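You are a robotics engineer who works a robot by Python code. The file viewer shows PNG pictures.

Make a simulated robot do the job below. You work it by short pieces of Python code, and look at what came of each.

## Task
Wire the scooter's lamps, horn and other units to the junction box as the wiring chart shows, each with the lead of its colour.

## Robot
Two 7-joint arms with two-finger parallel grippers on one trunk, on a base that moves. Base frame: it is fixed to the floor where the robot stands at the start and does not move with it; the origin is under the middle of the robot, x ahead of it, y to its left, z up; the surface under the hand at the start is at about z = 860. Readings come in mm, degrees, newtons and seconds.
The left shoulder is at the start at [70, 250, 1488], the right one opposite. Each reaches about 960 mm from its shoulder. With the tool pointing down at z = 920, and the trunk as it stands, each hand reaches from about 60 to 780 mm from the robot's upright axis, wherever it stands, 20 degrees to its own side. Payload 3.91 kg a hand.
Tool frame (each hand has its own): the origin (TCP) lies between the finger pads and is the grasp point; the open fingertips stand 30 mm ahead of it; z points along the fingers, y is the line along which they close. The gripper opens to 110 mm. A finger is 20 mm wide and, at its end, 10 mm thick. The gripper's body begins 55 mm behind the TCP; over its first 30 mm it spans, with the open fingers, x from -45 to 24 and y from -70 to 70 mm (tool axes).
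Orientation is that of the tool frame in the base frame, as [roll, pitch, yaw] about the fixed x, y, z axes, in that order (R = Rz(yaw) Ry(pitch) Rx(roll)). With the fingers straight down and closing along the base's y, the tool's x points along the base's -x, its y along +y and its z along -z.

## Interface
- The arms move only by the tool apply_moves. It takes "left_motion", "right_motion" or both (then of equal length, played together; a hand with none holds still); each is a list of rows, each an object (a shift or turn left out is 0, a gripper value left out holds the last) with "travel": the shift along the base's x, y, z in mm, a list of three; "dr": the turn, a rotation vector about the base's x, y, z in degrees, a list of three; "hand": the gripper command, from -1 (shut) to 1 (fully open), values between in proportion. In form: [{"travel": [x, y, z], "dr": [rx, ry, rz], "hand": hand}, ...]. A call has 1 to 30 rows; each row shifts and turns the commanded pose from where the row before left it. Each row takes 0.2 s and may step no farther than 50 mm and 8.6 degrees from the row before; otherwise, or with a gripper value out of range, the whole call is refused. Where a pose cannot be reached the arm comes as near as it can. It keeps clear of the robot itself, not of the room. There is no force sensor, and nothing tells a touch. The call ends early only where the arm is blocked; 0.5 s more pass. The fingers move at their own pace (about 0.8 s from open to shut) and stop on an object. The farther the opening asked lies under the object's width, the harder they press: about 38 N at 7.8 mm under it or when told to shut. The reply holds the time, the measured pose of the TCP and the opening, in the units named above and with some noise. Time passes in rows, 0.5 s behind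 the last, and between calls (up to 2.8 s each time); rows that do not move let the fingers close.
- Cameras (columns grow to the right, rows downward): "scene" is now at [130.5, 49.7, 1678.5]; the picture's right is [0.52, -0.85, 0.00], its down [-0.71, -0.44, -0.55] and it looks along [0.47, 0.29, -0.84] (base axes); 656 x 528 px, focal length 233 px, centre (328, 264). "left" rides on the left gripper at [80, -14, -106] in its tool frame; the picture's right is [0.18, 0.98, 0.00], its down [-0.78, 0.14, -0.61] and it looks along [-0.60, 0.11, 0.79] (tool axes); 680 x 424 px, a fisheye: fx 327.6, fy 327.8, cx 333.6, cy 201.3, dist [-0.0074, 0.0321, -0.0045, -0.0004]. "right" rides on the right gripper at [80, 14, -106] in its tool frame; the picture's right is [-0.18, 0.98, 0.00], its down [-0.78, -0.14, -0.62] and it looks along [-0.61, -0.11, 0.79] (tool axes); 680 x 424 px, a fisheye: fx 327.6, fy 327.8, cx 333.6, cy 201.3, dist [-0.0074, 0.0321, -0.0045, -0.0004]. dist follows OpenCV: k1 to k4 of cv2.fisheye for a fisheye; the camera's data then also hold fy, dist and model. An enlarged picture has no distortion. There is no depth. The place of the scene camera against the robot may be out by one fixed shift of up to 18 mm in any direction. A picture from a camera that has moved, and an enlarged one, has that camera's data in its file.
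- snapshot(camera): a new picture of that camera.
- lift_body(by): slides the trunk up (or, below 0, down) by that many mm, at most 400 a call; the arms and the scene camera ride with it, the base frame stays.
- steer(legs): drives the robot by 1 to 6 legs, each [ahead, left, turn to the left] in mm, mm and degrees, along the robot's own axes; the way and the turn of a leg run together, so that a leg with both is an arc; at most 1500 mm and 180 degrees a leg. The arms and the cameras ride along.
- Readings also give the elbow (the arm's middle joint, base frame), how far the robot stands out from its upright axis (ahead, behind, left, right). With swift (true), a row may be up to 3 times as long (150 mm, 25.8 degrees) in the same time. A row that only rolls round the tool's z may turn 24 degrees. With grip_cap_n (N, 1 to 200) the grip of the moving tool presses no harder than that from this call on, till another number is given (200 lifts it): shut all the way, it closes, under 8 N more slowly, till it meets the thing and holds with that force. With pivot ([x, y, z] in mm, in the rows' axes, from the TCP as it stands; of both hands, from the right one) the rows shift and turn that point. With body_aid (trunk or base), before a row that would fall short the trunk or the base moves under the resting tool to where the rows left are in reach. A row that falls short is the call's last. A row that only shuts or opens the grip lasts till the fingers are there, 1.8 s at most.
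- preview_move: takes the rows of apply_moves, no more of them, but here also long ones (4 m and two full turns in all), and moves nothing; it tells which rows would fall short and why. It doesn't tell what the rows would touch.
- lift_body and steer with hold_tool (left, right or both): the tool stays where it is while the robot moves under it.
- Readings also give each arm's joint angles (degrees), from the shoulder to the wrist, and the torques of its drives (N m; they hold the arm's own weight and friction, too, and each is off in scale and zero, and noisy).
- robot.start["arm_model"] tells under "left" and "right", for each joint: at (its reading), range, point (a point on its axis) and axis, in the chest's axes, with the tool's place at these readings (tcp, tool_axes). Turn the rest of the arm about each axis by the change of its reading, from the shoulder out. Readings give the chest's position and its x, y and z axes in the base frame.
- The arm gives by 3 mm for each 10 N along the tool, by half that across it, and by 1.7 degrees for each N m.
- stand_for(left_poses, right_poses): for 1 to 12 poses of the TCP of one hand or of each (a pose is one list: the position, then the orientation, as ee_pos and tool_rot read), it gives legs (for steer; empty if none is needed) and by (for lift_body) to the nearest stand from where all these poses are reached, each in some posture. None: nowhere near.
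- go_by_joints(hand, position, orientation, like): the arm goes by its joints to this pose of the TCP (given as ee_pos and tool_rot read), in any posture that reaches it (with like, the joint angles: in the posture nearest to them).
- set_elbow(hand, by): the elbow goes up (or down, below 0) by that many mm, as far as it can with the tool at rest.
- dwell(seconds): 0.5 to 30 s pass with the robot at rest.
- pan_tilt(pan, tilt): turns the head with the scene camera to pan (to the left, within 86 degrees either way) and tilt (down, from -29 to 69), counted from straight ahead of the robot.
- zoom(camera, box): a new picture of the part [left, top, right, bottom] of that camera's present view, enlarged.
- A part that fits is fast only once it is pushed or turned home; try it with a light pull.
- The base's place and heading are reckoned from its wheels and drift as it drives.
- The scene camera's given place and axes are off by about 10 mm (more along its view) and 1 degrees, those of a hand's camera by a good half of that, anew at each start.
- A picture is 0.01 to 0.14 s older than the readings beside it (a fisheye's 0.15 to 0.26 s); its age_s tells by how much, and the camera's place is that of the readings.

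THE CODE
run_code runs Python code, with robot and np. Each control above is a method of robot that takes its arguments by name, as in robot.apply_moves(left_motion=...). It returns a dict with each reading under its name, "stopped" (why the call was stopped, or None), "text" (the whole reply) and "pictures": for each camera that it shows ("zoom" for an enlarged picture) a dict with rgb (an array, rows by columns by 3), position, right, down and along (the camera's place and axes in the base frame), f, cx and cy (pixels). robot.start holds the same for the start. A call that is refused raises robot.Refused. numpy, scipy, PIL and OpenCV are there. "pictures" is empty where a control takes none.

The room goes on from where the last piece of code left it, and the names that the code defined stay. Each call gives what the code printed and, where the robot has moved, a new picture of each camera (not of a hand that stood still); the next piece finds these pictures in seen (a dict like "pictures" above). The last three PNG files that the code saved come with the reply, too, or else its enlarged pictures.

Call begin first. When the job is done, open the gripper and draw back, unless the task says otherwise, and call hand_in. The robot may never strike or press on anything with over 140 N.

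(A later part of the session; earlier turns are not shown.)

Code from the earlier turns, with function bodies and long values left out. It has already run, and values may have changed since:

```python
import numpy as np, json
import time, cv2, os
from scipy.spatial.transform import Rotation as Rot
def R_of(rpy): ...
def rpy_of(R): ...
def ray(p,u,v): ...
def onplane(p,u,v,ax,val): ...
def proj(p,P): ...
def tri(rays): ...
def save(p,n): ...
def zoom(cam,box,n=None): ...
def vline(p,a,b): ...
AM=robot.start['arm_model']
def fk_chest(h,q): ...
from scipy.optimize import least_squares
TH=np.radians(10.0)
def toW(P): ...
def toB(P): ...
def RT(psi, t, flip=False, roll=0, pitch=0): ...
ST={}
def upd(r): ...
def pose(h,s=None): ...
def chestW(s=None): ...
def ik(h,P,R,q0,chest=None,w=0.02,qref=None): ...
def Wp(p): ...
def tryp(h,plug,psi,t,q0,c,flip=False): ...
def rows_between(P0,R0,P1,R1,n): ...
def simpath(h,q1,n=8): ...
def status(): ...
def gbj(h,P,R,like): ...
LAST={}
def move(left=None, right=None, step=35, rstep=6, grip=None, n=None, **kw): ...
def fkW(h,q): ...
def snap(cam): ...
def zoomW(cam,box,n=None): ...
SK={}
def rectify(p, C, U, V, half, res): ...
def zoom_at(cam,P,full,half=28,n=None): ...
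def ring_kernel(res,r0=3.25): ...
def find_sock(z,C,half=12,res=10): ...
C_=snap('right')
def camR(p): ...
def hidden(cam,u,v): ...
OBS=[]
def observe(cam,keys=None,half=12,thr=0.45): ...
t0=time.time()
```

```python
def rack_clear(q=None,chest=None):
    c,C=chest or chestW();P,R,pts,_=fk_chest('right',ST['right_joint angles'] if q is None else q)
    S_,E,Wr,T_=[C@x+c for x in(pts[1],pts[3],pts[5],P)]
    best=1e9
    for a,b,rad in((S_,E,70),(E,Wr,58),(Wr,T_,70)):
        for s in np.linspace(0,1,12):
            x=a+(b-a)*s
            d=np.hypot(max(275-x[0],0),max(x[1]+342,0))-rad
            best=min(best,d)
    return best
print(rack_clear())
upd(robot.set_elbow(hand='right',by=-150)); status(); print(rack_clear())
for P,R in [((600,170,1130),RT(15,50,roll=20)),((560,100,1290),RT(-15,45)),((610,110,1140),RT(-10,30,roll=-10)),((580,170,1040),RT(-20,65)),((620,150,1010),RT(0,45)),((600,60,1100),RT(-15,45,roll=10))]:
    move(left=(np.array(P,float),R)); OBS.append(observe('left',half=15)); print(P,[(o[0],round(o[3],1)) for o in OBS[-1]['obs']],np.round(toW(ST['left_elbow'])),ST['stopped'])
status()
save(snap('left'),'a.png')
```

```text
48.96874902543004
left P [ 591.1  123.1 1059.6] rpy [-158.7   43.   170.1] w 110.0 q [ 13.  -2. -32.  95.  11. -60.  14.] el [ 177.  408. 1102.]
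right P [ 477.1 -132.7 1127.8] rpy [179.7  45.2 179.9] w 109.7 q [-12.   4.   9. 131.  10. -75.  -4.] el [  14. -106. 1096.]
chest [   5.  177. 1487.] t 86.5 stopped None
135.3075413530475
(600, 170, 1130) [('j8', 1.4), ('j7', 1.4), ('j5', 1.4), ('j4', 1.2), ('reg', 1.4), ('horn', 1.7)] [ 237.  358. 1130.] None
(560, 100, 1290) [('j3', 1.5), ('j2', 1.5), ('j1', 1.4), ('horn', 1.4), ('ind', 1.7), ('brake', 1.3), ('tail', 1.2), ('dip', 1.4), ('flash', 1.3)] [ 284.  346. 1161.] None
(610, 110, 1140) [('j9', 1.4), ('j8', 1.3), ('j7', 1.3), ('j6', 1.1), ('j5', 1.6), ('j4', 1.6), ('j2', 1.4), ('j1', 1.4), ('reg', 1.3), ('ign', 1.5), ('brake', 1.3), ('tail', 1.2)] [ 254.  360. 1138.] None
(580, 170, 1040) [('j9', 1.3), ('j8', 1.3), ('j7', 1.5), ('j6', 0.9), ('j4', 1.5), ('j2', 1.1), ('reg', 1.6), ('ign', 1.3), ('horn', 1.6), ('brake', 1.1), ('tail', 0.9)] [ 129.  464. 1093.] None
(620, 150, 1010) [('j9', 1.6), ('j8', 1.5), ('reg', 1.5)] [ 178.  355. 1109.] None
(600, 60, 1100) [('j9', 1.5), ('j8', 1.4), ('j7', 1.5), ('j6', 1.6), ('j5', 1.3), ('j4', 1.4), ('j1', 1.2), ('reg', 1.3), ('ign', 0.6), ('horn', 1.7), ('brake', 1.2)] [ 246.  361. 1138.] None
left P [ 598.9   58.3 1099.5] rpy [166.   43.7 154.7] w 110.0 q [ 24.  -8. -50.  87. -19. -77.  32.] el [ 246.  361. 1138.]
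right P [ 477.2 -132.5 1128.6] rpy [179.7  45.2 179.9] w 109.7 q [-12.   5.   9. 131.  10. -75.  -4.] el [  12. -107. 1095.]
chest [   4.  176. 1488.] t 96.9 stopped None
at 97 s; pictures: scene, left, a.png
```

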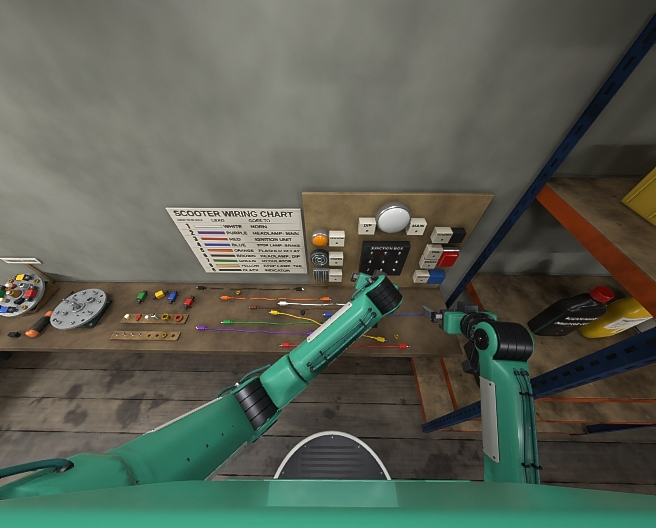

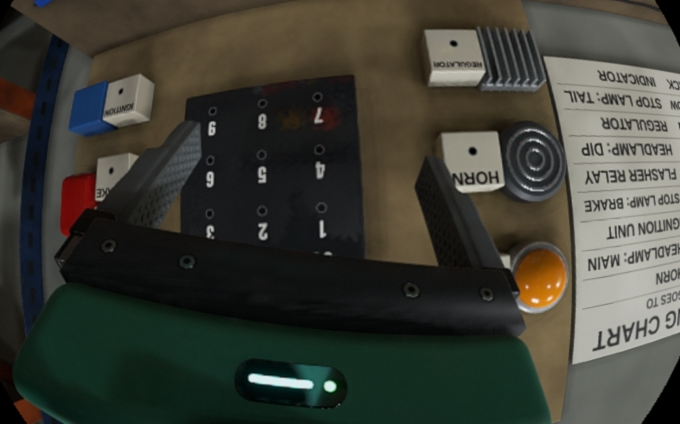

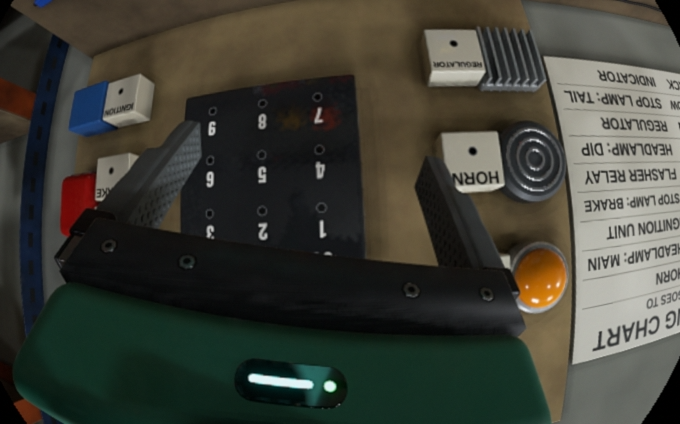

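```python
keys=list(SK); nv=len(OBS)
def rv(x): return Rot.from_rotvec(np.radians(x)).as_matrix()
def unpack(x):
    return dict(left=x[0:7],right=x[7:14]),x[14:14+54].reshape(18,3),x[68:].reshape(nv,6)
def resid(x,detail=False):
    cc,pts,dv=unpack(x); out=[];det=[]
    for i,o in enumerate(OBS):
        c=cc[o['cam']]
        R=rv(dv[i,3:])@o['R']@rv(c[3:6]); p=o['pos']+o['R']@c[:3]+dv[i,:3]
        for k,a,b,sc in o['obs']:
            if sc<0.95: continue
            X=R.T@(pts[keys.index(k)]-p)
            e=(X[:2]/X[2]*(1+c[6]*0.01)-[a,b])*X[2]*X[2]/np.linalg.norm(X)
            out+=list(e/0.08); det.append((i,k,np.hypot(*e)))
        out+=list(dv[i,:3]/0.7)+list(dv[i,3:]/0.13)
    out+=[cc['left'][6]/0.5,cc['right'][6]/0.5]
    return det if detail else np.array(out)
x0=np.r_[np.zeros(14),np.array([SK[k] for k in keys]).ravel(),np.zeros(6*nv)]
t0=time.time()
sol=least_squares(resid,x0,loss='soft_l1',f_scale=2,max_nfev=25)
cc,pts,dv=unpack(sol.x); print(time.time()-t0,cc)
for k,p in zip(keys,pts): print(k,p)
det=resid(sol.x,True); e=np.array([d[2] for d in det]); print(np.median(e),np.sort(e)[-6:]); print(dv.std(0)); print(dv)
cov=np.linalg.inv(sol.jac.T@sol.jac); print(np.sqrt(np.diag(cov))[:17])
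```

```text
49.22601532936096 {'left': array([-0.11,  0.69,  0.57, -0.52, -0.45,  0.09,  1.48]), 'right': array([-2.07, -0.29,  0.01, -0.01,  0.23,  0.11, -0.13])}
j9 [ 717.88  -56.89 1002.49]
j8 [ 718.93   -9.56 1002.33]
j7 [ 719.82   38.03 1002.26]
j6 [ 717.47  -57.12 1048.11]
j5 [ 718.71   -9.71 1047.92]
j4 [ 721.84   37.35 1047.14]
j3 [ 716.63  -57.04 1093.85]
j2 [ 717.67   -9.71 1093.8 ]
j1 [ 719.2    37.73 1093.52]
reg [721.74 159.25 956.61]
ign [ 715.48 -176.64  957.54]
horn [ 719.49  158.64 1056.37]
ind [ 718.36  157.96 1155.28]
brake [ 717.31 -179.33 1044.49]
tail [ 717.65 -180.29 1096.04]
main [ 717.71  -86.35 1210.21]
dip [ 718.03   66.56 1209.98]
flash [ 717.68 -179.65 1175.1 ]
0.2606098063915239 [1.71 1.81 1.87 1.97 2.42 2.93]
[0.43 0.24 0.24 0.36 0.41 0.53]
[[ 0.3  -0.06 -0.22 -0.26  0.14  0.06]
 [-0.67 -0.2   0.2  -0.28  0.15  0.  ]
 [ 0.38 -0.17 -0.13 -0.22 -0.46  0.16]
 [ 0.67  0.09 -0.32  0.28 -0.41  0.09]
 [-0.3  -0.24 -0.14 -0.22  0.71 -0.14]
 [-0.66 -0.16  0.08  0.01  0.12  0.19]
 [ 0.34 -0.16  0.06 -0.01 -0.45 -0.09]
 [ 0.7  -0.54 -0.08 -0.11 -0.75  0.34]
 [-0.36 -0.36 -0.33  0.63  0.72 -0.77]
 [-0.23 -0.39 -0.11 -0.12  0.12 -0.47]
 [-0.61 -0.26  0.62 -0.   -0.32 -0.2 ]
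 [ 0.48 -0.57 -0.11 -0.11 -0.02 -0.11]
 [ 0.03 -0.58 -0.1   0.15  0.14 -0.28]
 [-0.11 -0.34  0.08 -0.01  0.1  -0.33]
 [-0.08 -0.11  0.2  -0.44  0.02  0.32]
 [ 0.37  0.19 -0.12  0.7  -0.04  0.39]
 [-0.41 -0.26  0.46 -0.96 -0.51 -1.39]
 [ 0.26 -0.04 -0.17  0.48  0.33  0.14]
 [ 0.06  0.08  0.07  0.18  0.14 -0.22]
 [ 0.27  0.08  0.07  0.33 -0.09  0.2 ]
 [-0.27 -0.08  0.34 -0.36 -1.03 -0.92]
 [ 0.68  0.35 -0.25  0.   -0.17  1.35]]
[0.95 0.9  1.92 0.15 0.14 0.12 0.49 0.92 0.83 1.41 0.12 0.13 0.11 0.29 1.   0.96 0.89]
at 97 s; pictures: none, as the robot has not moved
```

```python
print(sol.status,sol.nfev,sol.cost)
rows_=[(i,keys.index(k),a,b) for i,o in enumerate(OBS) for k,a,b,sc in o['obs'] if sc>=0.95]
I_=np.array([r_[0] for r_ in rows_]);K_=np.array([r_[1] for r_ in rows_]);AB=np.array([r_[2:] for r_ in rows_])
R0=np.array([o['R'] for o in OBS]);P0=np.array([o['pos'] for o in OBS]);CI=np.array([o['cam']=='right' for o in OBS]).astype(int)
def resid2(x,detail=False,sp=0.7,sr=0.13):
    c=x[:14].reshape(2,7);pts=x[14:68].reshape(18,3);dv=x[68:].reshape(nv,6)
    R=rv(dv[:,3:])@R0@rv(c[CI,3:6]);p=P0+np.einsum('nij,nj->ni',R0,c[CI,:3])+dv[:,:3]
    X=np.einsum('nji,nj->ni',R[I_],pts[K_]-p[I_])
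    e=(X[:,:2]/X[:,2:]*(1+c[CI[I_],6:7]*0.01)-AB)*(X[:,2]**2/np.linalg.norm(X,axis=1))[:,None]
    if detail: return e
    return np.r_[e.ravel()/0.08,dv[:,:3].ravel()/sp,dv[:,3:].ravel()/sr,c[:,6]/0.5]
sol=least_squares(resid2,sol.x,loss='soft_l1',f_scale=2,max_nfev=300,x_scale='jac')
print(sol.status,sol.nfev,sol.cost)
cc,pts,dv=unpack(sol.x); print(cc)
for k,p in zip(keys,pts): print(k,p)
e=resid2(sol.x,True); print(np.median(np.hypot(*e.T)),dv.std(0))
for i in (1,3,5,13):
    for j in np.where(I_==i)[0]: print(i,keys[K_[j]],AB[j],e[j])
```

```text
0 25 2328.8699370257427
2 24 124.31213980088731
{'left': array([ 9.91,  6.15, -3.29,  0.43, -0.33,  0.01,  0.76]), 'right': array([ 6.46, -0.61, -7.59,  0.2 ,  0.32, -0.09, -0.04])}
j9 [ 714.37  -48.18 1001.47]
j8 [ 714.86   -0.07 1001.44]
j7 [ 715.36   48.03 1001.4 ]
j6 [ 714.54  -48.16 1047.56]
j5 [ 715.     -0.03 1047.54]
j4 [ 715.51   48.07 1047.5 ]
j3 [ 714.51  -48.09 1093.69]
j2 [ 715.03    0.   1093.65]
j1 [ 715.52   48.11 1093.61]
reg [716.53 170.28 955.18]
ign [ 712.93 -170.48  955.48]
horn [ 716.74  170.34 1055.41]
ind [ 716.98  170.44 1155.64]
brake [ 713.24 -170.42 1044.67]
tail [ 713.33 -170.39 1096.81]
main [ 714.37  -77.02 1211.01]
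dip [ 716.12   77.29 1210.85]
flash [ 713.55 -170.32 1175.98]
0.015790348021746243 [1.02 0.94 0.95 0.23 0.09 0.3 ]
1 j6 [ 0.06 -0.52] [-0.02  0.01]
1 j5 [ 0.2  -0.55] [ 0.01 -0.  ]
1 j4 [ 0.35 -0.58] [-0.   -0.01]
1 j3 [ 0.08 -0.39] [-0.01  0.01]
1 j2 [ 0.22 -0.42] [-0.01  0.  ]
1 j1 [ 0.38 -0.45] [-0.01  0.01]
1 horn [ 0.75 -0.63] [ 0.01 -0.02]
1 ind [ 0.83 -0.33] [ 0.01 -0.  ]
1 brake [-0.29 -0.46] [ 0.02 -0.  ]
1 tail [-0.28 -0.32] [0.01 0.01]
1 main [ 0.04 -0.03] [-0.   -0.01]
1 dip [ 0.54 -0.1 ] [-0.01  0.02]
1 flash [-0.26 -0.09] [-0.01 -0.01]
3 j9 [-0.11 -0.25] [ 0.   -0.01]
3 j8 [ 0.03 -0.28] [0.   0.01]
3 j7 [ 0.17 -0.3 ] [ 0.01 -0.  ]
3 j6 [-0.1  -0.13] [-0.02 -0.02]
3 j5 [ 0.05 -0.15] [ 0.01 -0.01]
3 j4 [ 0.2  -0.17] [ 0.01 -0.01]
3 j3 [-0.08  0.01] [-0.01 -0.  ]
3 j2 [ 0.07 -0.01] [ 0.01 -0.01]
3 j1 [ 0.22 -0.04] [ 0.04 -0.  ]
3 reg [ 0.52 -0.49] [-0.02  0.05]
3 ign [-0.45 -0.31] [-0.02  0.01]
3 horn [ 0.6  -0.21] [-0.01  0.01]
5 j9 [-0.15 -0.22] [ 0.01 -0.01]
5 j8 [ 0.03 -0.25] [0.   0.01]
5 j7 [ 0.21 -0.28] [ 0.01 -0.  ]
5 j6 [-0.13 -0.05] [-0.02 -0.01]
5 j5 [ 0.05 -0.08] [ 0.01 -0.  ]
5 j4 [ 0.24 -0.11] [0.   0.01]
5 j3 [-0.12  0.12] [-0.    0.01]
5 j2 [0.07 0.1 ] [0.01 0.01]
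5 j1 [0.27 0.08] [0.01 0.01]
5 reg [ 0.67 -0.53] [-0.   -0.03]
5 ign [-0.58 -0.31] [ 0.02 -0.  ]
5 horn [ 0.76 -0.15] [-0.02  0.  ]
5 brake [-0.57 -0.  ] [-0.02 -0.01]
13 j9 [-0.72 -0.49] [0.03 0.02]
13 j8 [-0.55 -0.46] [-0.02 -0.02]
13 j7 [-0.38 -0.43] [-0.03 -0.02]
13 j6 [-0.76 -0.34] [0.01 0.  ]
13 j5 [-0.58 -0.31] [-0.02 -0.  ]
13 j4 [-0.41 -0.28] [-0.02  0.01]
13 j3 [-0.8  -0.18] [0.04 0.03]
13 reg [ 0.04 -0.49] [ 0.02 -0.02]
13 ign [-1.16 -0.73] [ 0.01 -0.  ]
13 horn [ 0.   -0.19] [-0.01  0.04]
13 brake [-1.25 -0.43] [-0.01 -0.03]
13 tail [-1.31 -0.25] [ 0.01 -0.02]
at 97 s; pictures: none, as the robot has not moved
```

```python
# nominal mount, then corrected
MT={}
for ci,h in enumerate(('left','right')):
    oo=[o for o in OBS if o['cam']==h]
    t=np.mean([o['tR'].T@(o['pos']-o['tP']) for o in oo],0); Rn=Rot.from_matrix([o['tR'].T@o['R'] for o in oo]).mean().as_matrix()
    c=cc[h]; MT[h]=dict(t_nom=t,R_nom=Rn,t=t+Rn@c[:3],R=Rn@rv(c[3:6]),fs=1+c[6]*0.01)
    print(h,t,MT[h]['t'],np.std([o['tR'].T@(o['pos']-o['tP']) for o in oo],0))
Ap=np.c_[np.ones(18),pts[:,1:]]; co=np.linalg.lstsq(Ap,pts[:,0],rcond=None)[0]; print(co,np.abs(Ap@co-pts[:,0]).max())
dth=-np.arctan(co[1]); Rd=Rot.from_euler('z',dth).as_matrix()
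TH=TH+dth; RW=Rot.from_euler('z',TH).as_matrix()
g=pts@Rd; OFF=np.array([715,0,g[keys.index('j5')][2]])-g[keys.index('j5')]
SK={k:p+OFF for k,p in zip(keys,g)}
print(np.degrees(TH),OFF); print({k:np.round(v,1).tolist() for k,v in SK.items()})
def ptW(P): return toW(P)+OFF
def ptB(P): return toB(np.array(P,float)-OFF)
def pose(h,s=None):
    s=s or ST
    return ptW(s[h+'_ee_pos']), RW.T@R_of(s[h+'_tool_rot'])
def chestW(s=None):
    s=s or ST
    return ptW(s['chest position']), RW.T@np.array(s['chest axes']).T
def setcam(p,pos,R):
    q=dict(p);q['position']=np.array(pos,float);q['right'],q['down'],q['along']=R[:,0].copy(),R[:,1].copy(),R[:,2].copy();return q
def Wp(p,cam='scene'):
    q=dict(p);q['cam']=cam
    R=RW.T@camR(p);pos=ptW(p['position'])
    if cam in MT:
        m=MT[cam];tR=R@m['R_nom'].T;tP=pos-tR@m['t_nom']
        pos=tP+tR@m['t'];R=tR@m['R'];q['f']=p['f']*m['fs']
        if 'fy' in p:q['fy']=p['fy']*m['fs']
    return setcam(q,pos,R)
def snap(cam): return Wp(robot.snapshot(camera=cam)['pictures'][cam],cam)
def zoomW(cam,box,n=None): return Wp(zoom(cam,box,n),cam)
def intool(p):
    m=MT[p['cam']];return setcam(p,m['t'],m['R'])
def gbj(h,P,R,like):
    r=robot.go_by_joints(hand=h,position=ptB(P).tolist(),orientation=rpy_of(RW@R).tolist(),like=[float(x) for x in like]); upd(r); return r
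def status():
    for h in('left','right'):
        P,R=pose(h)
        print(h,'P',np.round(P,1),'rpy',np.round(rpy_of(R),1),'w',ST[h+'_gripper_width'],'q',np.round(ST[h+'_joint angles']),'el',np.round(ptW(ST[h+'_elbow'])))
    print('chest',np.round(chestW()[0]),'t',ST['time'],'stopped',ST['stopped'],'rack %.0f'%rack_clear())
move(left=(np.array([500,200,1130.]),RT(-20,45)))
move(left=(np.array([470,100,1130.]),RT(-90,45))); status()
```

```text
left [  80.85  -13.72 -106.13] [  79.84   -3.47 -112.51] [0.93 0.63 0.59]
right [  78.98   14.54 -105.92] [  82.89   21.81 -111.53] [0.83 0.95 0.93]
[712.81   0.01   0.  ] 0.13441634211142173
9.40643832495812 [ 0.04 -7.38  0.  ]
{'j9': [714.9, -48.2, 1001.5], 'j8': [714.9, -0.0, 1001.4], 'j7': [714.9, 48.1, 1001.4], 'j6': [715.0, -48.1, 1047.6], 'j5': [715.0, 0.0, 1047.5], 'j4': [715.0, 48.1, 1047.5], 'j3': [715.0, -48.1, 1093.7], 'j2': [715.0, 0.0, 1093.6], 'j1': [715.0, 48.1, 1093.6], 'reg': [714.8, 170.3, 955.2], 'ign': [714.7, -170.5, 955.5], 'horn': [715.0, 170.4, 1055.4], 'ind': [715.2, 170.5, 1155.6], 'brake': [715.0, -170.4, 1044.7], 'tail': [715.1, -170.4, 1096.8], 'main': [715.2, -77.0, 1211.0], 'dip': [715.3, 77.3, 1210.8], 'flash': [715.3, -170.3, 1176.0]}
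left P [ 470.4   99.4 1130.8] rpy [-179.9   45.1   90.1] w 110.0 q [ 32.  19. -55. 106.  61. -68. -30.] el [ 282.  544. 1167.]
right P [ 479.7 -136.1 1128.6] rpy [ 179.8   45.2 -179.5] w 109.7 q [-12.   5.   9. 131.  10. -75.  -4.] el [  11. -111. 1091.]
chest [   4.  171. 1488.] t 101.5 stopped None rack 133
at 102 s; pictures: scene, left
```

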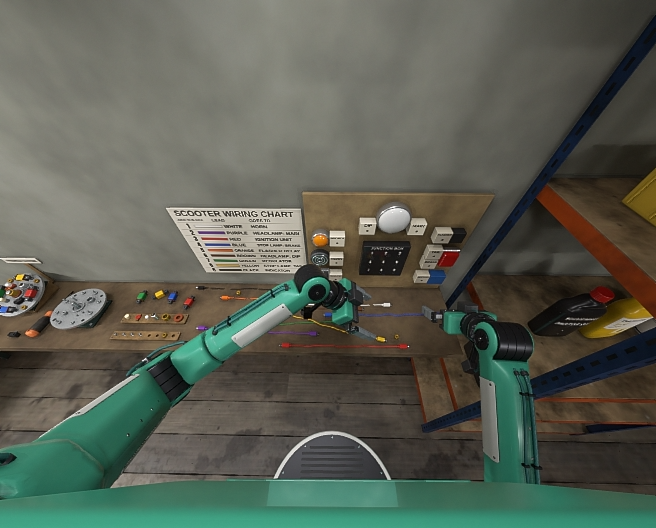

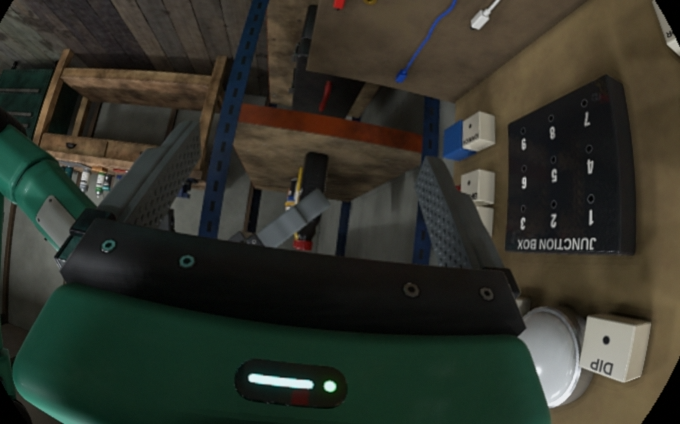

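```python
def draw(p,Ps,col=(255,0,0),im=None,close=False,th=1):
    im=np.ascontiguousarray(p['rgb']).copy() if im is None else im
    uv=proj(p,Ps)-0.5
    cv2.polylines(im,[np.round(uv*16).astype(np.int32)],close,col,th,cv2.LINE_AA,4)
    return im
move(left=(np.array([430,120,1200.]),RT(-90,50)))
f=snap('left'); z=zoomW('left',[140,60,400,300]); save(z['rgb'][::-1,::-1],'a.png')
side=z
FZ={}
for h in('left','right'):
    f=intool(snap(h)); ims=[]
    for s in(-1,1):
        w=ST[h+'_gripper_width']/2
        z=intool(zoom_at(h,[0,s*w,18],f,half=40)); FZ[h,s,110]=z
        box=[[10,s*w,0],[10,s*w,30],[-10,s*w,30],[-10,s*w,0]]
        im=draw(z,box); zn=setcam(z,MT[h]['t_nom'],MT[h]['R_nom']); im=draw(zn,box,(0,255,0),im); ims.append(im)
    save(np.hstack(ims),h+'.png')
```

```text
at 103 s; pictures: scene, left, a.png, left.png, right.png
```

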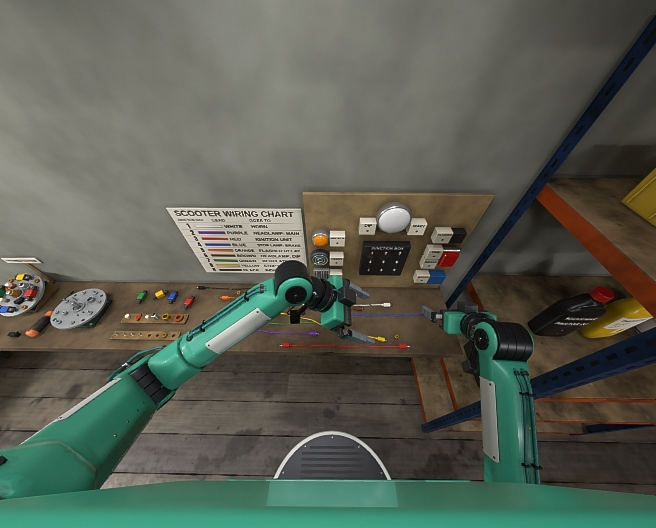

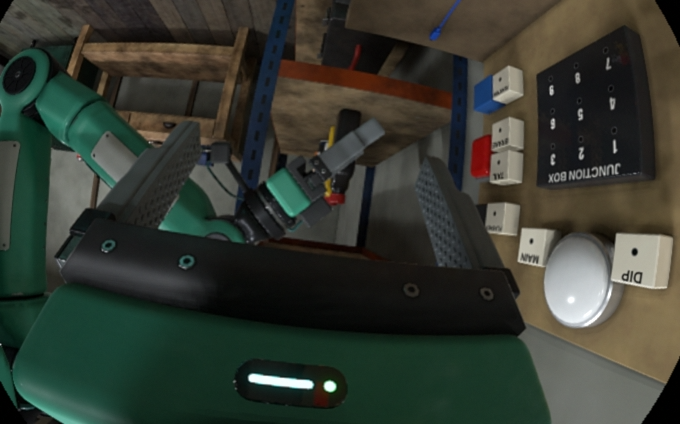

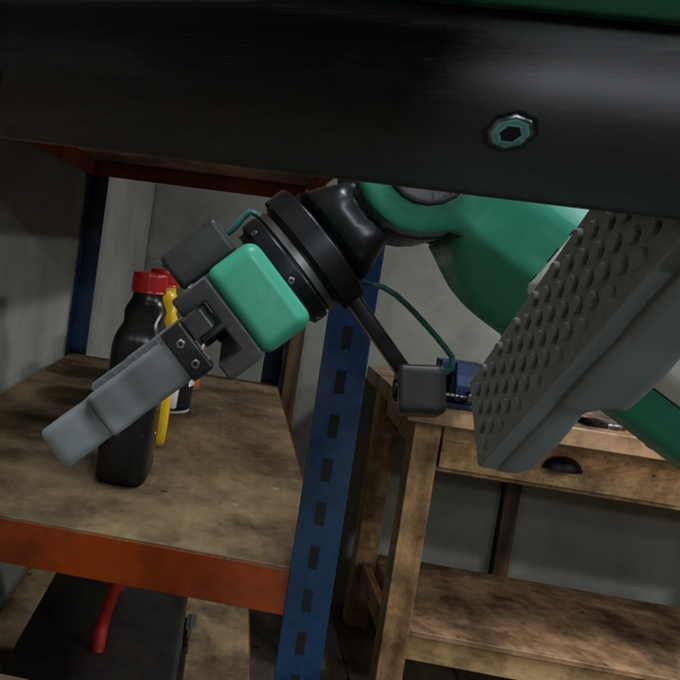

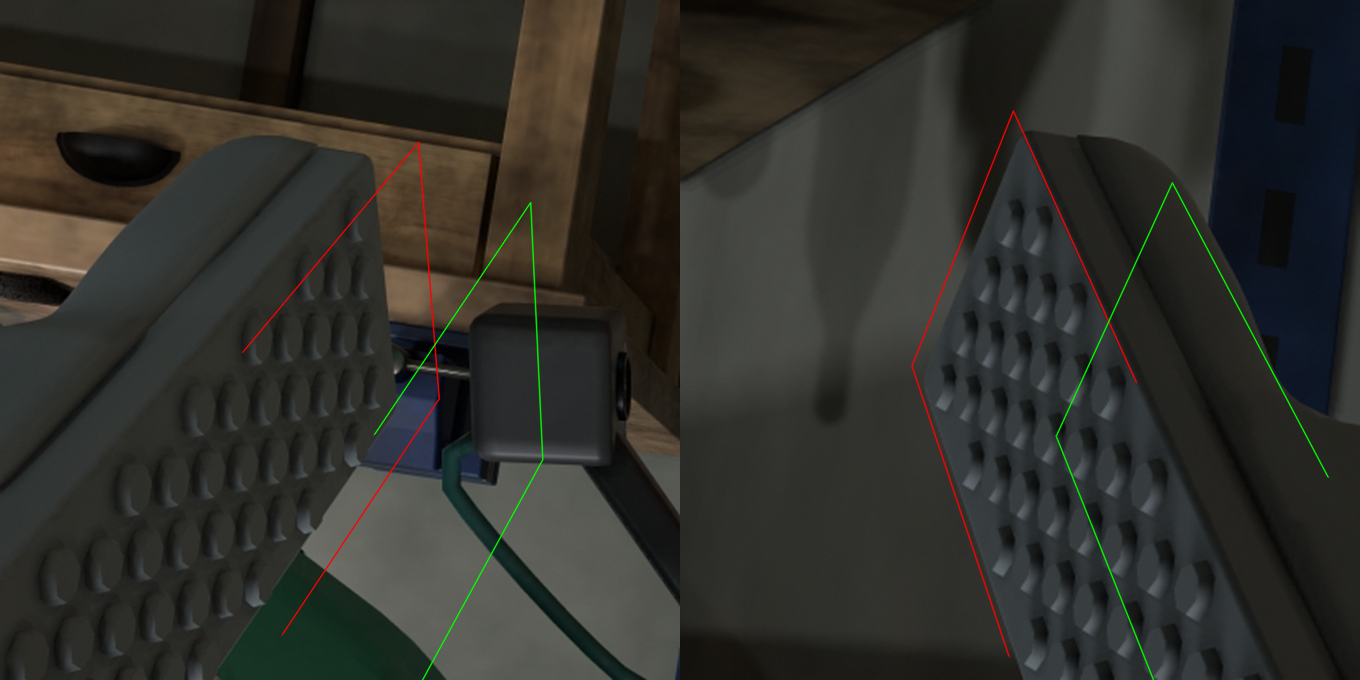

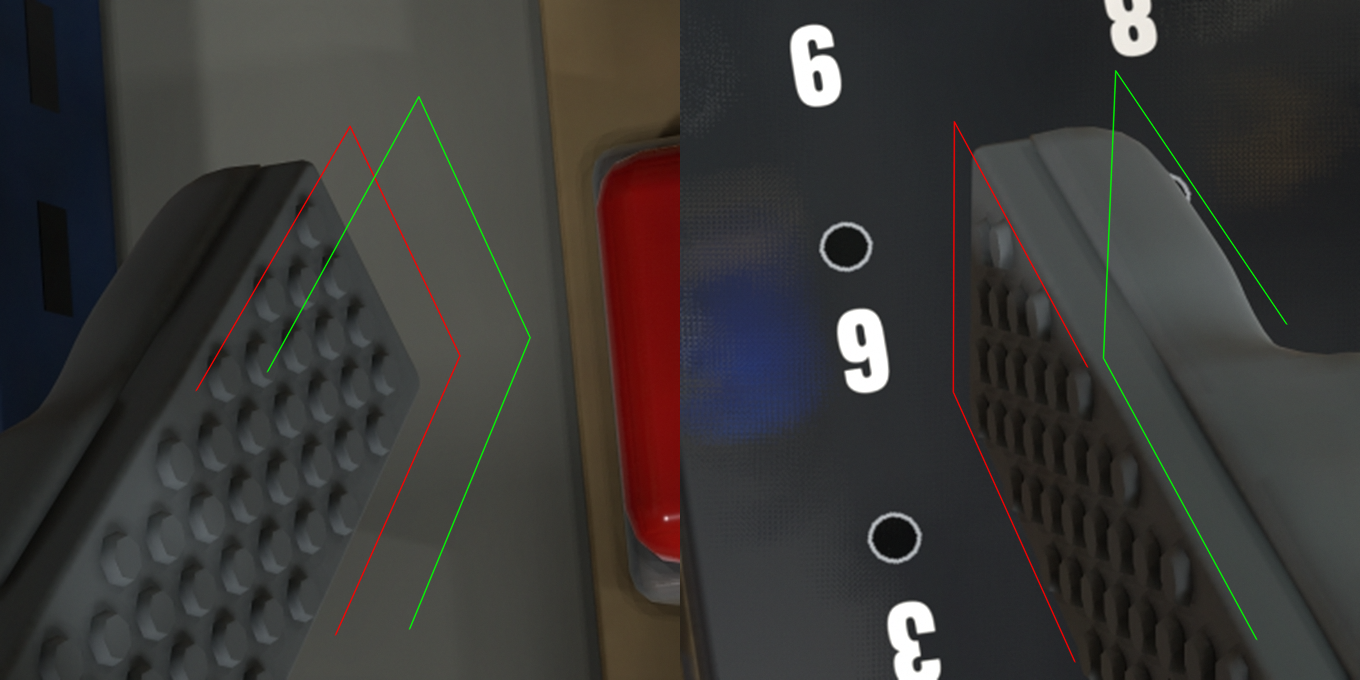

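```python
FC={('left',-1):[(371,153),(396,408)],('left',1):[(346,126),(241,383)],('right',-1):[(311,156),(422,383)],('right',1):[(293,143),(291,415)]}
for h in('left','right'):
    def f(x,rot=False):
        o=[]
        for s in(-1,1):
            z=setcam(FZ[h,s,110],x[:3],(rv(x[3:6]) if rot else np.eye(3))@MT[h]['R'])
            w=55*s
            o+=list((proj(z,[[10,w,30],[-10,w,30]])-FC[h,s]).ravel())
        return np.r_[o,x[3:]*3] if rot else np.array(o)
    s=least_squares(f,MT[h]['t']); print(h,s.x,s.x-MT[h]['t'],s.fun)
    MT[h]['tf']=s.x
    s=least_squares(f,np.r_[s.x,0,0,0],args=(True,)); print('  rot',s.x,s.fun)
# right hand outline from the side picture
P,R=pose('right')
def side_pt(u,v,y):
    o,d=ray(side,680-u,680-v); o=R.T@(o-P); d=R.T@d; return o+d*(y-o[1])/d[1]
for n,(u,v,y) in dict(cam_bf=(400,415,30),cam_bb=(445,415,30),cam_tb=(445,366,30),cam_tf=(398,366,30),tipa=(42,434,65),tipb=(68,467,65),step=(87,402,65),step2=(113,435,65),body_lo=(228,378,70),body_lo2=(300,330,70),box1=(161,262,20),box2=(213,219,20),ring1=(268,200,0),ring2=(345,305,0)).items(): print(n,side_pt(u,v,y))
```

```text
left [  78.06   -2.36 -107.21] [-1.78  1.11  5.3 ] [ 0.96 -6.71  0.92  3.29 -0.62 -0.72 -1.16  4.48]
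  rot [  80.61   -2.24 -105.7    -0.03   -1.07    0.13] [-0.78 -3.61  1.77  3.79  0.15 -1.08 -1.02  1.29 -0.09 -3.21  0.38]
right [  81.45   22.16 -105.98] [-1.44  0.35  5.54] [-1.89 -3.72  3.36  3.99 -0.36 -2.77 -0.82  3.02]
  rot [  83.41   21.41 -104.99   -0.21   -0.79   -0.13] [-2.4  -2.91  3.5   2.87  0.69 -1.43 -1.59  1.79 -0.62 -2.37 -0.4 ]
cam_bf [  89.24   30.   -113.32]
cam_bb [ 101.63   30.   -130.67]
cam_tb [  82.23   30.   -144.78]
cam_tf [  69.2    30.   -126.78]
tipa [-8.67 65.   25.72]
tipb [10.82 65.   24.99]
step [-8.26 65.   -0.64]
step2 [11.08 65.   -1.31]
body_lo [ 20.08  70.   -60.48]
body_lo2 [ 21.49  70.   -98.77]
box1 [-41.64  20.   -63.03]
box2 [-43.27  20.   -97.63]
ring1 [ -34.75    0.   -127.17]
ring2 [  34.48    0.   -126.35]
at 103 s; pictures: none, as the robot has not moved
```

```python
for h in MT: MT[h]['d']=MT[h]['t']-MT[h]['tf']; print(h,MT[h]['d'])
def pose(h,s=None):   # finger frame: tips at z=30
    s=s or ST; R=RW.T@R_of(s[h+'_tool_rot'])
    return ptW(s[h+'_ee_pos'])+R@MT[h]['d'], R
def intool(p):
    m=MT[p['cam']];return setcam(p,m['tf'],m['R'])
def tool_of(p):   # finger frame pose implied by a picture's camera pose
    m=MT[p['cam']];R=camR(p)@m['R'].T;return p['position']-R@m['tf'],R
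def path_rows(h,P0,R0,P1,R1,N,ref=None):
    # straight line of the point ref (finger frame), slerp
    ref=np.zeros(3) if ref is None else np.array(ref,float)
    w=Rot.from_matrix(R1@R0.T).as_rotvec(); A0=P0+R0@ref;A1=P1+R1@ref; pts_=[]
    for i in range(N+1):
        R=Rot.from_rotvec(w*i/N).as_matrix()@R0
        pts_.append(A0+(A1-A0)*i/N-R@(ref+MT[h]['d']))
    return [{'travel':toB(pts_[i+1]-pts_[i]).tolist(),'dr':toB(np.degrees(w)/N).tolist()} for i in range(N)]
def play(rows,**kw):
    N=len(next(iter(rows.values())))
    for i in range(0,N,30):
        r=robot.apply_moves(**{h+'_motion':rows[h][i:i+30] for h in rows},**kw); upd(r); LAST['r']=r
        if r['stopped']: print('STOPPED',r['stopped']); break
    return r
def move(left=None,right=None,step=35,rstep=6,grip=None,n=None,frm=None,ref=None,pad=0,**kw):
    tg={h:t for h,t in(('left',left),('right',right)) if t is not None}
    N=n or 1; st={h:(frm[h] if frm and h in frm else pose(h)) for h in tg}
    for h,(P,R) in tg.items():
        P0,R0=st[h]
        N=max(N,int(np.ceil(np.linalg.norm(P-P0)/step)),int(np.ceil(np.degrees(Rot.from_matrix(R@R0.T).magnitude())/rstep)))
    rows={h:path_rows(h,*st[h],np.array(P,float),R,N,ref)+[{} for _ in range(pad)] for h,(P,R) in tg.items()}
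    for h in rows:
        if grip and h in grip: rows[h][0]['hand']=grip[h]
    return play(rows,**kw)
def V(*a): return np.array(a,float)
def ortho(p,Yr=(800,-320),Xr=(760,430),z=866,res=1.2,grid=True):
    C=[(Xr[0]+Xr[1])/2,(Yr[0]+Yr[1])/2,z]
    im,gu,gv=rectify(p,C,[0,-1,0],[-1,0,0],((Yr[0]-Yr[1])/2,(Xr[0]-Xr[1])/2),res)
    if grid:
        st=50 if res<3 else 10
        for y in range(int(np.ceil(Yr[1]/st))*st,int(Yr[0])+1,st):
            u=int((Yr[0]-y)*res); cv2.line(im,(u,0),(u,6),(255,255,0),1)
            if y%(2*st)==0: cv2.putText(im,str(y),(u-14,18),0,0.38,(255,255,0),1)
        for x in range(int(np.ceil(Xr[1]/st))*st,int(Xr[0])+1,st):
            v=int((Xr[0]-x)*res); cv2.line(im,(0,v),(6,v),(255,255,0),1); cv2.putText(im,str(x),(8,v+4),0,0.38,(255,255,0),1)
    return im
move(left=(V(480,250,1130),RT(-30,20)))
move(left=(V(490,450,1090),RT(0,-5)),right=(V(490,0,1090),RT(0,-5))); status()
fl=snap('left');fr=snap('right')
save(np.vstack([ortho(fl),ortho(fr)]),'a.png')
```

```text
left [ 1.78 -1.11 -5.3 ]
right [ 1.44 -0.35 -5.54]
STOPPED stopped in row 6 (right hand): the arm was blocked; the commanded pose is now the measured one
left P [ 483.5  340.7 1112.7] rpy [-178.6    8.5  164. ] w 110.0 q [  25.   30.  -41.  116.   38. -103.   33.] el [ 226.  614. 1177.]
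right P [ 479.   -73.5 1112.2] rpy [-180.    22.6 -179.7] w 109.7 q [ 38.  56. -66. 125.  36. -78.  66.] el [ 233. -398. 1309.]
chest [   4.  171. 1488.] t 110.3 stopped stopped in row 6 (right hand): the arm was blocked; the commanded pose is now the measured one rack -46
at 110 s; pictures: scene, right, left, a.png
```

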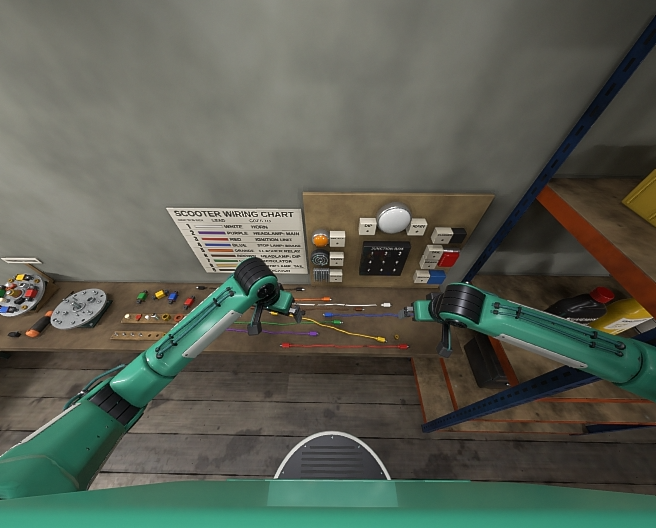

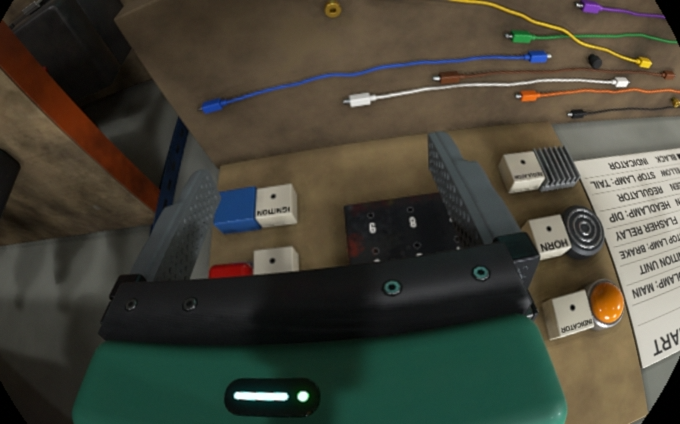

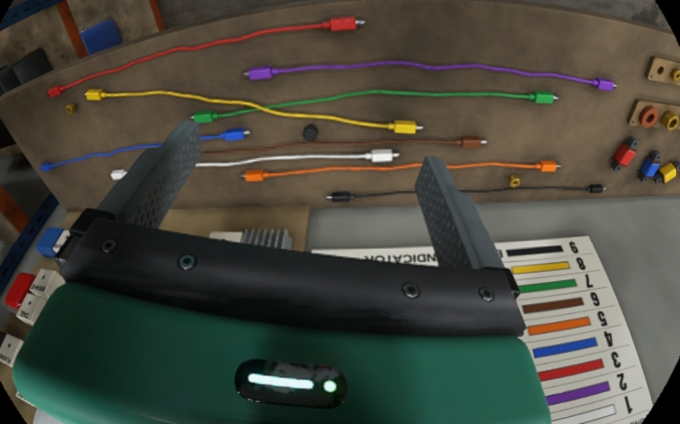

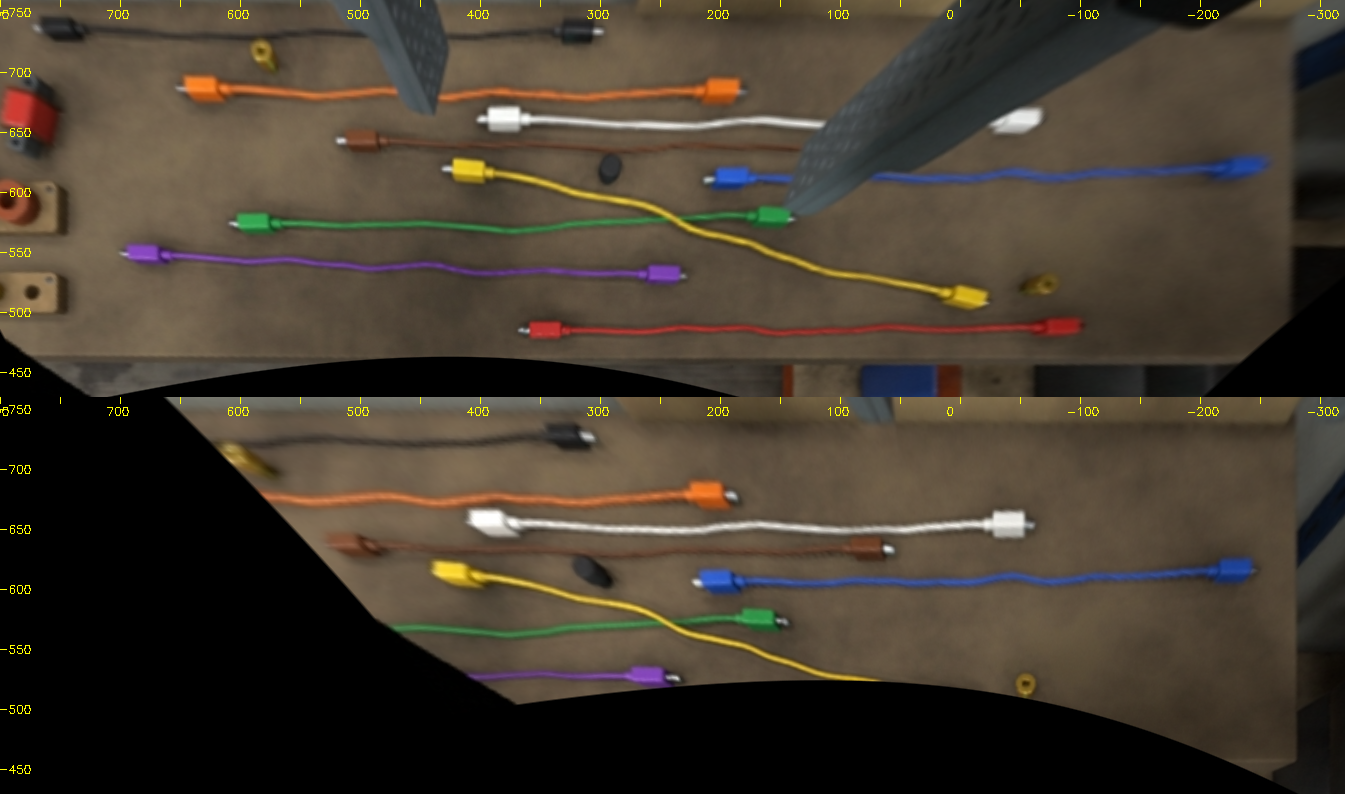

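```python
print(LAST['r']['text'])
upd(robot.set_elbow(hand='right',by=-60)); status()
upd(robot.set_elbow(hand='right',by=-120)); status()
upd(robot.pan_tilt(pan=-45,tilt=40)); save(snap('scene'),'a.png')
upd(robot.pan_tilt(pan=0,tilt=50))
```

```text
time: 110.3
left_ee_pos: [422.7, 423.1, 1107.7]
left_tool_rot: [-178.6, 8.5, 173.4]
left_gripper_width: 110.0
left_joint angles: [24.9, 30.4, -40.6, 116.2, 38.1, -103.3, 33.4]
left_joint torques: [15.03, 5.47, 8.4, 3.34, -0.23, 0.12, -0.29]
left_elbow: [121.4, 650.3, 1176.7]
right_ee_pos: [486.7, 14.0, 1107.6]
right_tool_rot: [-180.0, 22.6, -170.3]
right_gripper_width: 109.7
right_joint angles: [38.4, 56.3, -66.2, 125.0, 35.5, -78.3, 66.3]
right_joint torques: [12.97, 7.18, 7.52, 4.96, -0.6, 0.2, -0.1]
right_elbow: [293.1, -346.9, 1308.8]
left joints allow a turn about the tool's z of: [230.0, -160.0]
right joints allow a turn about the tool's z of: [180.0, -280.0]
trunk travel left (down, up): [-924.0, 16.0]
robot x, y, heading: [-32.4, 177.5, 10.1]
stands out: [529.0, 290.0, 524.0, 651.0]
chest position: [-25.3, 176.6, 1487.5]
chest axes: [[0.9844, 0.1758, -0.0027], [-0.1758, 0.9844, 0.0004], [0.0027, 0.0001, 1.0]]
head pan, tilt: [0.0, 50.0]
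stopped in row 6 (right hand): the arm was blocked; the commanded pose is now the measured one
left P [ 483.6  340.3 1112.8] rpy [-178.5    8.6  163.9] w 110.0 q [  25.   30.  -41.  116.   38. -103.   33.] el [ 226.  616. 1175.]
right P [ 479.2  -73.9 1112.1] rpy [ 179.9   22.6 -179.8] w 109.7 q [ 24.  51. -49. 125.  32. -84.  58.] el [ 199. -377. 1254.]
chest [   4.  171. 1488.] t 111.3 stopped None rack -15
left P [ 483.8  339.  1111.7] rpy [-178.4    8.5  163.9] w 110.0 q [  25.   30.  -41.  116.   38. -103.   33.] el [ 226.  616. 1175.]
right P [ 478.8  -73.2 1112.4] rpy [ 179.9   22.6 -179.7] w 109.7 q [  4.  27. -18. 125.  18. -98.  29.] el [ 120. -249. 1132.]
chest [   3.  173. 1488.] t 112.7 stopped None rack 100
at 116 s; pictures: scene, a.png
```

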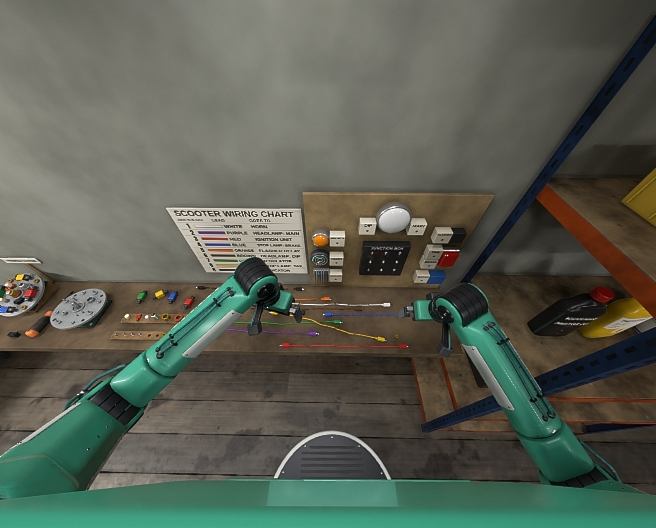

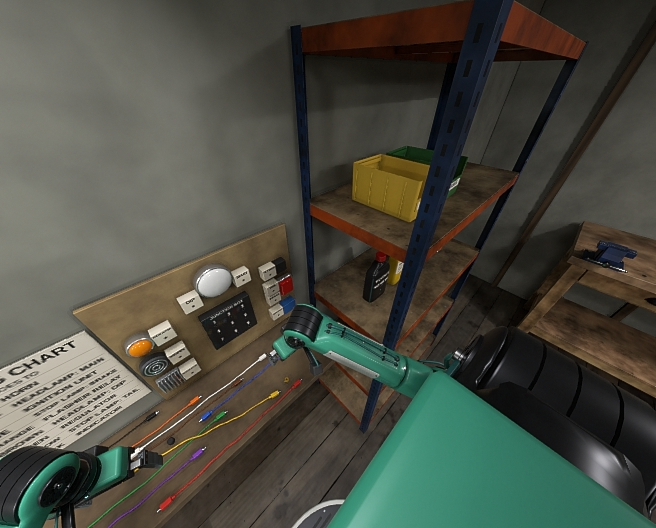

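```python
def rackd(x): return np.hypot(np.maximum(272-x[...,0],0),np.maximum(x[...,1]+345,0))
def mkchest(x,y,hd,z=1488): return V(x,y,z),Rot.from_euler('z',hd,degrees=True).as_matrix()
def worst_clear(P,R,chest=None):
    c,C=chest or chestW(); S_=c+C@V(65.8,-252.9,0); Wc=P-R[:,2]*185
    d=np.linalg.norm(Wc-S_); u=(Wc-S_)/d
    a=min((400.5**2-370.5**2+d*d)/(2*d),400.5); rr=np.sqrt(400.5**2-a*a)
    e1=np.cross(u,[0,0,1]);e1/=np.linalg.norm(e1);e2=np.cross(u,e1)
    ph=np.linspace(0,2*np.pi,48)[:,None]; E=S_+a*u+rr*(np.cos(ph)*e1+np.sin(ph)*e2)
    s=np.linspace(0,1,8)[:,None,None]
    return min((rackd(S_+(E-S_)*s)-75).min(),(rackd(E+(Wc-E)*s)-62).min())
def hand_for(front,psi,t,back=17.,up=-5.5):
    # finger-frame pose whose lowest corner (10,0,30) lies `back` behind and `up` above the plug's front-face centre
    R=RT(psi,t); a=V(np.cos(np.radians(psi)),np.sin(np.radians(psi)),0)
    return np.array(front,float)-a*back+V(0,0,up)-R@V(10,0,30),R
def evalstand(ch,items,verbose=True):
    out=[]
    for h,front,psi in items:
        P,R=hand_for(front,psi,48)
        q,e,el=ik(h,P-R@MT[h]['d'],R,[20,20,-20,80,0,-70,20],chest=ch)
        rg=np.array(AM[h]['range']); mg=np.minimum(q-rg[:,0],rg[:,1]-q).min()
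        wc=worst_clear(P,R,ch) if h=='right' else np.nan
        if verbose: print('  ',h,front,psi,'err %.0f margin %.0f worst %.0f'%(e,mg,wc),np.round(q))
        out.append((e,mg,wc))
    return out
items=[('left',(715,0,1001),0),('left',(715,-48,1094),0),('left',(715,-48,1001),0),('right',(715,-170,955),0),('right',(715,-170,1176),0),('right',(640,-170,1097),0),('right',(640,-230,1097),0),('right',(640,-48,1094),0)]
for ch in [(0,171,0),(40,280,-20),(30,330,-30),(-20,260,-25,1400)]:
    print(ch); evalstand(mkchest(*ch),items)
```

```text
(0, 171, 0)
   left (715, 0, 1001) 0 err 0 margin 3 worst nan [ 36. -20. -47.  47. -27. -56.  62.]
   left (715, -48, 1094) 0 err 0 margin 3 worst nan [ 48. -20. -62.  51. -10. -69.  67.]
   left (715, -48, 1001) 0 err 8 margin 3 worst nan [ 54. -20. -90.  38.   8. -57.  86.]
   right (715, -170, 955) 0 err 0 margin 46 worst -75 [ 15.  23. -17.  78.  13. -41.  17.]
   right (715, -170, 1176) 0 err 0 margin 42 worst -75 [ 22.  26. -10. 102.  19. -72.  15.]
   right (640, -170, 1097) 0 err 0 margin 35 worst -75 [  7.  28.  -9. 109.  16. -63.  19.]
   right (640, -230, 1097) 0 err 0 margin 38 worst -75 [  5.  33.  -5. 106.  24. -59.  14.]
   right (640, -48, 1094) 0 err 0 margin 34 worst -75 [ 10.  17. -20. 110.   1. -69.  25.]
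(40, 280, -20)
   left (715, 0, 1001) 0 err 0 margin 13 worst nan [ 34. -10. -46.  57. -27. -70.  73.]
   left (715, -48, 1094) 0 err 0 margin 8 worst nan [ 41. -15. -44.  58. -25. -78.  68.]
   left (715, -48, 1001) 0 err 0 margin 5 worst nan [ 39. -18. -43.  43. -32. -66.  75.]
   right (715, -170, 955) 0 err 0 margin 37 worst 20 [ 29.  14. -27.  61.  30. -36.  -8.]
   right (715, -170, 1176) 0 err 0 margin 39 worst -29 [ 35.  16. -20.  87.  27. -67.  -0.]
   right (640, -170, 1097) 0 err 0 margin 46 worst -29 [ 22.  23. -21.  95.  28. -59.   2.]
   right (640, -230, 1097) 0 err 0 margin 49 worst -28 [ 23.  26. -17.  90.  35. -57.  -5.]
   right (640, -48, 1094) 0 err 0 margin 37 worst -20 [ 20.  14. -28. 101.  13. -64.  13.]
(30, 330, -30)
   left (715, 0, 1001) 0 err 0 margin 14 worst nan [ 34.  -9. -34.  56. -33. -70.  72.]
   left (715, -48, 1094) 0 err 0 margin 9 worst nan [ 41. -14. -33.  57. -32. -78.  67.]
   left (715, -48, 1001) 0 err 0 margin 8 worst nan [ 41. -15. -36.  41. -33. -67.  78.]
   right (715, -170, 955) 0 err 0 margin 23 worst 113 [ 42.  -0. -20.  36.  38. -33. -34.]
   right (715, -170, 1176) 0 err 0 margin 29 worst 52 [ 45.   6. -22.  69.  30. -62. -11.]
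   right (640, -170, 1097) 0 err 0 margin 36 worst 49 [ 32.  13. -24.  79.  32. -57. -10.]
   right (640, -230, 1097) 0 err 0 margin 38 worst 30 [ 35.  15. -20.  73.  37. -56. -19.]
   right (640, -48, 1094) 0 err 0 margin 31 worst 56 [ 28.   8. -32.  88.  19. -60.   3.]
(-20, 260, -25, 1400)
   left (715, 0, 1001) 0 err 0 margin 17 worst nan [ 35.  -6. -31.  69. -26. -75.  58.]
   left (715, -48, 1094) 0 err 0 margin 13 worst nan [ 45. -10. -34.  67. -23. -84.  57.]
   left (715, -48, 1001) 0 err 0 margin 14 worst nan [ 42.  -9. -36.  58. -25. -74.  64.]
   right (715, -170, 955) 0 err 0 margin 26 worst 39 [ 41.   3. -25.  54.  25. -44.  -9.]
   right (715, -170, 1176) 0 err 0 margin 27 worst 10 [ 50.   4. -22.  73.  24. -71.  -2.]
   right (640, -170, 1097) 0 err 0 margin 34 worst 6 [ 37.  11. -24.  87.  25. -68.   0.]
   right (640, -230, 1097) 0 err 0 margin 37 worst -11 [ 39.  14. -20.  82.  30. -67.  -6.]
   right (640, -48, 1094) 0 err 0 margin 26 worst 11 [ 34.   3. -31.  92.  13. -72.  10.]
at 116 s; pictures: none, as the robot has not moved
```

```python
def play(rows,**kw):
    N=len(next(iter(rows.values()))); chunk=30
    if 'right' in rows:
        P,R=pose('right'); wc=worst_clear(P,R)
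        for r_ in rows['right']:
            P=P+toW(r_.get('travel',[0,0,0])); R=rv(toW(r_.get('dr',[0,0,0])))@R; wc=min(wc,worst_clear(P,R))
        if wc<10: chunk=1; print('guarded move, worst %.0f'%wc)
    for i in range(0,N,chunk):
        if chunk==1 and rack_clear()<90:
            upd(robot.set_elbow(hand='right',by=-120))
            if rack_clear()<60: raise RuntimeError('right arm too near the rack')
        r=robot.apply_moves(**{h+'_motion':rows[h][i:i+chunk] for h in rows},**kw); upd(r); LAST['r']=r
        if r['stopped']: raise RuntimeError('STOPPED '+str(r['stopped']))
    return r
def basepose():
    x,y,hd=ST['robot x, y, heading']; return ptW([x,y,0])[:2],hd-np.degrees(TH)
def drive(x,y,hd,turn_first=False,**kw):
    p,h0=basepose(); d=V(x,y)-p; dh=hd-h0
    a=np.radians(hd if turn_first else h0); l=[float(d[0]*np.cos(a)+d[1]*np.sin(a)),float(-d[0]*np.sin(a)+d[1]*np.cos(a)),0]
    legs=[l] if np.linalg.norm(d)>3 else []
    if abs(dh)>0.5: legs=[[0,0,float(dh)]]+legs if turn_first else legs+[[0,0,float(dh)]]
    if not legs: return
    r=upd(robot.steer(legs=legs,**kw)); LAST['r']=r
    print('base',basepose(),r['stopped'])
    return r
print(basepose())
drive(20,330,0)
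move(left=(V(480,520,1200),RT(0,45)),right=(V(500,130,1200),RT(0,45)))
upd(robot.lift_body(by=-100)); status()
```

```text
(array([ -2.93, 172.93]), np.float64(0.6935616750418792))
base (array([ 21.12, 324.24]), np.float64(-0.10643832495811978)) None
left P [ 478.8  521.5 1099. ] rpy [180.   45.3 179.9] w 110.0 q [ 12.  38. -38. 140.   4. -91.  52.] el [ 177.  816. 1078.]
right P [ 499.6  131.8 1103.3] rpy [-180.    45.2  179.8] w 109.7 q [  6.  23. -26. 137.   0. -92.  34.] el [ 144.  -76. 1020.]
chest [  26.  327. 1390.] t 121.8 stopped None rack 225
at 122 s; pictures: scene, right, left
```

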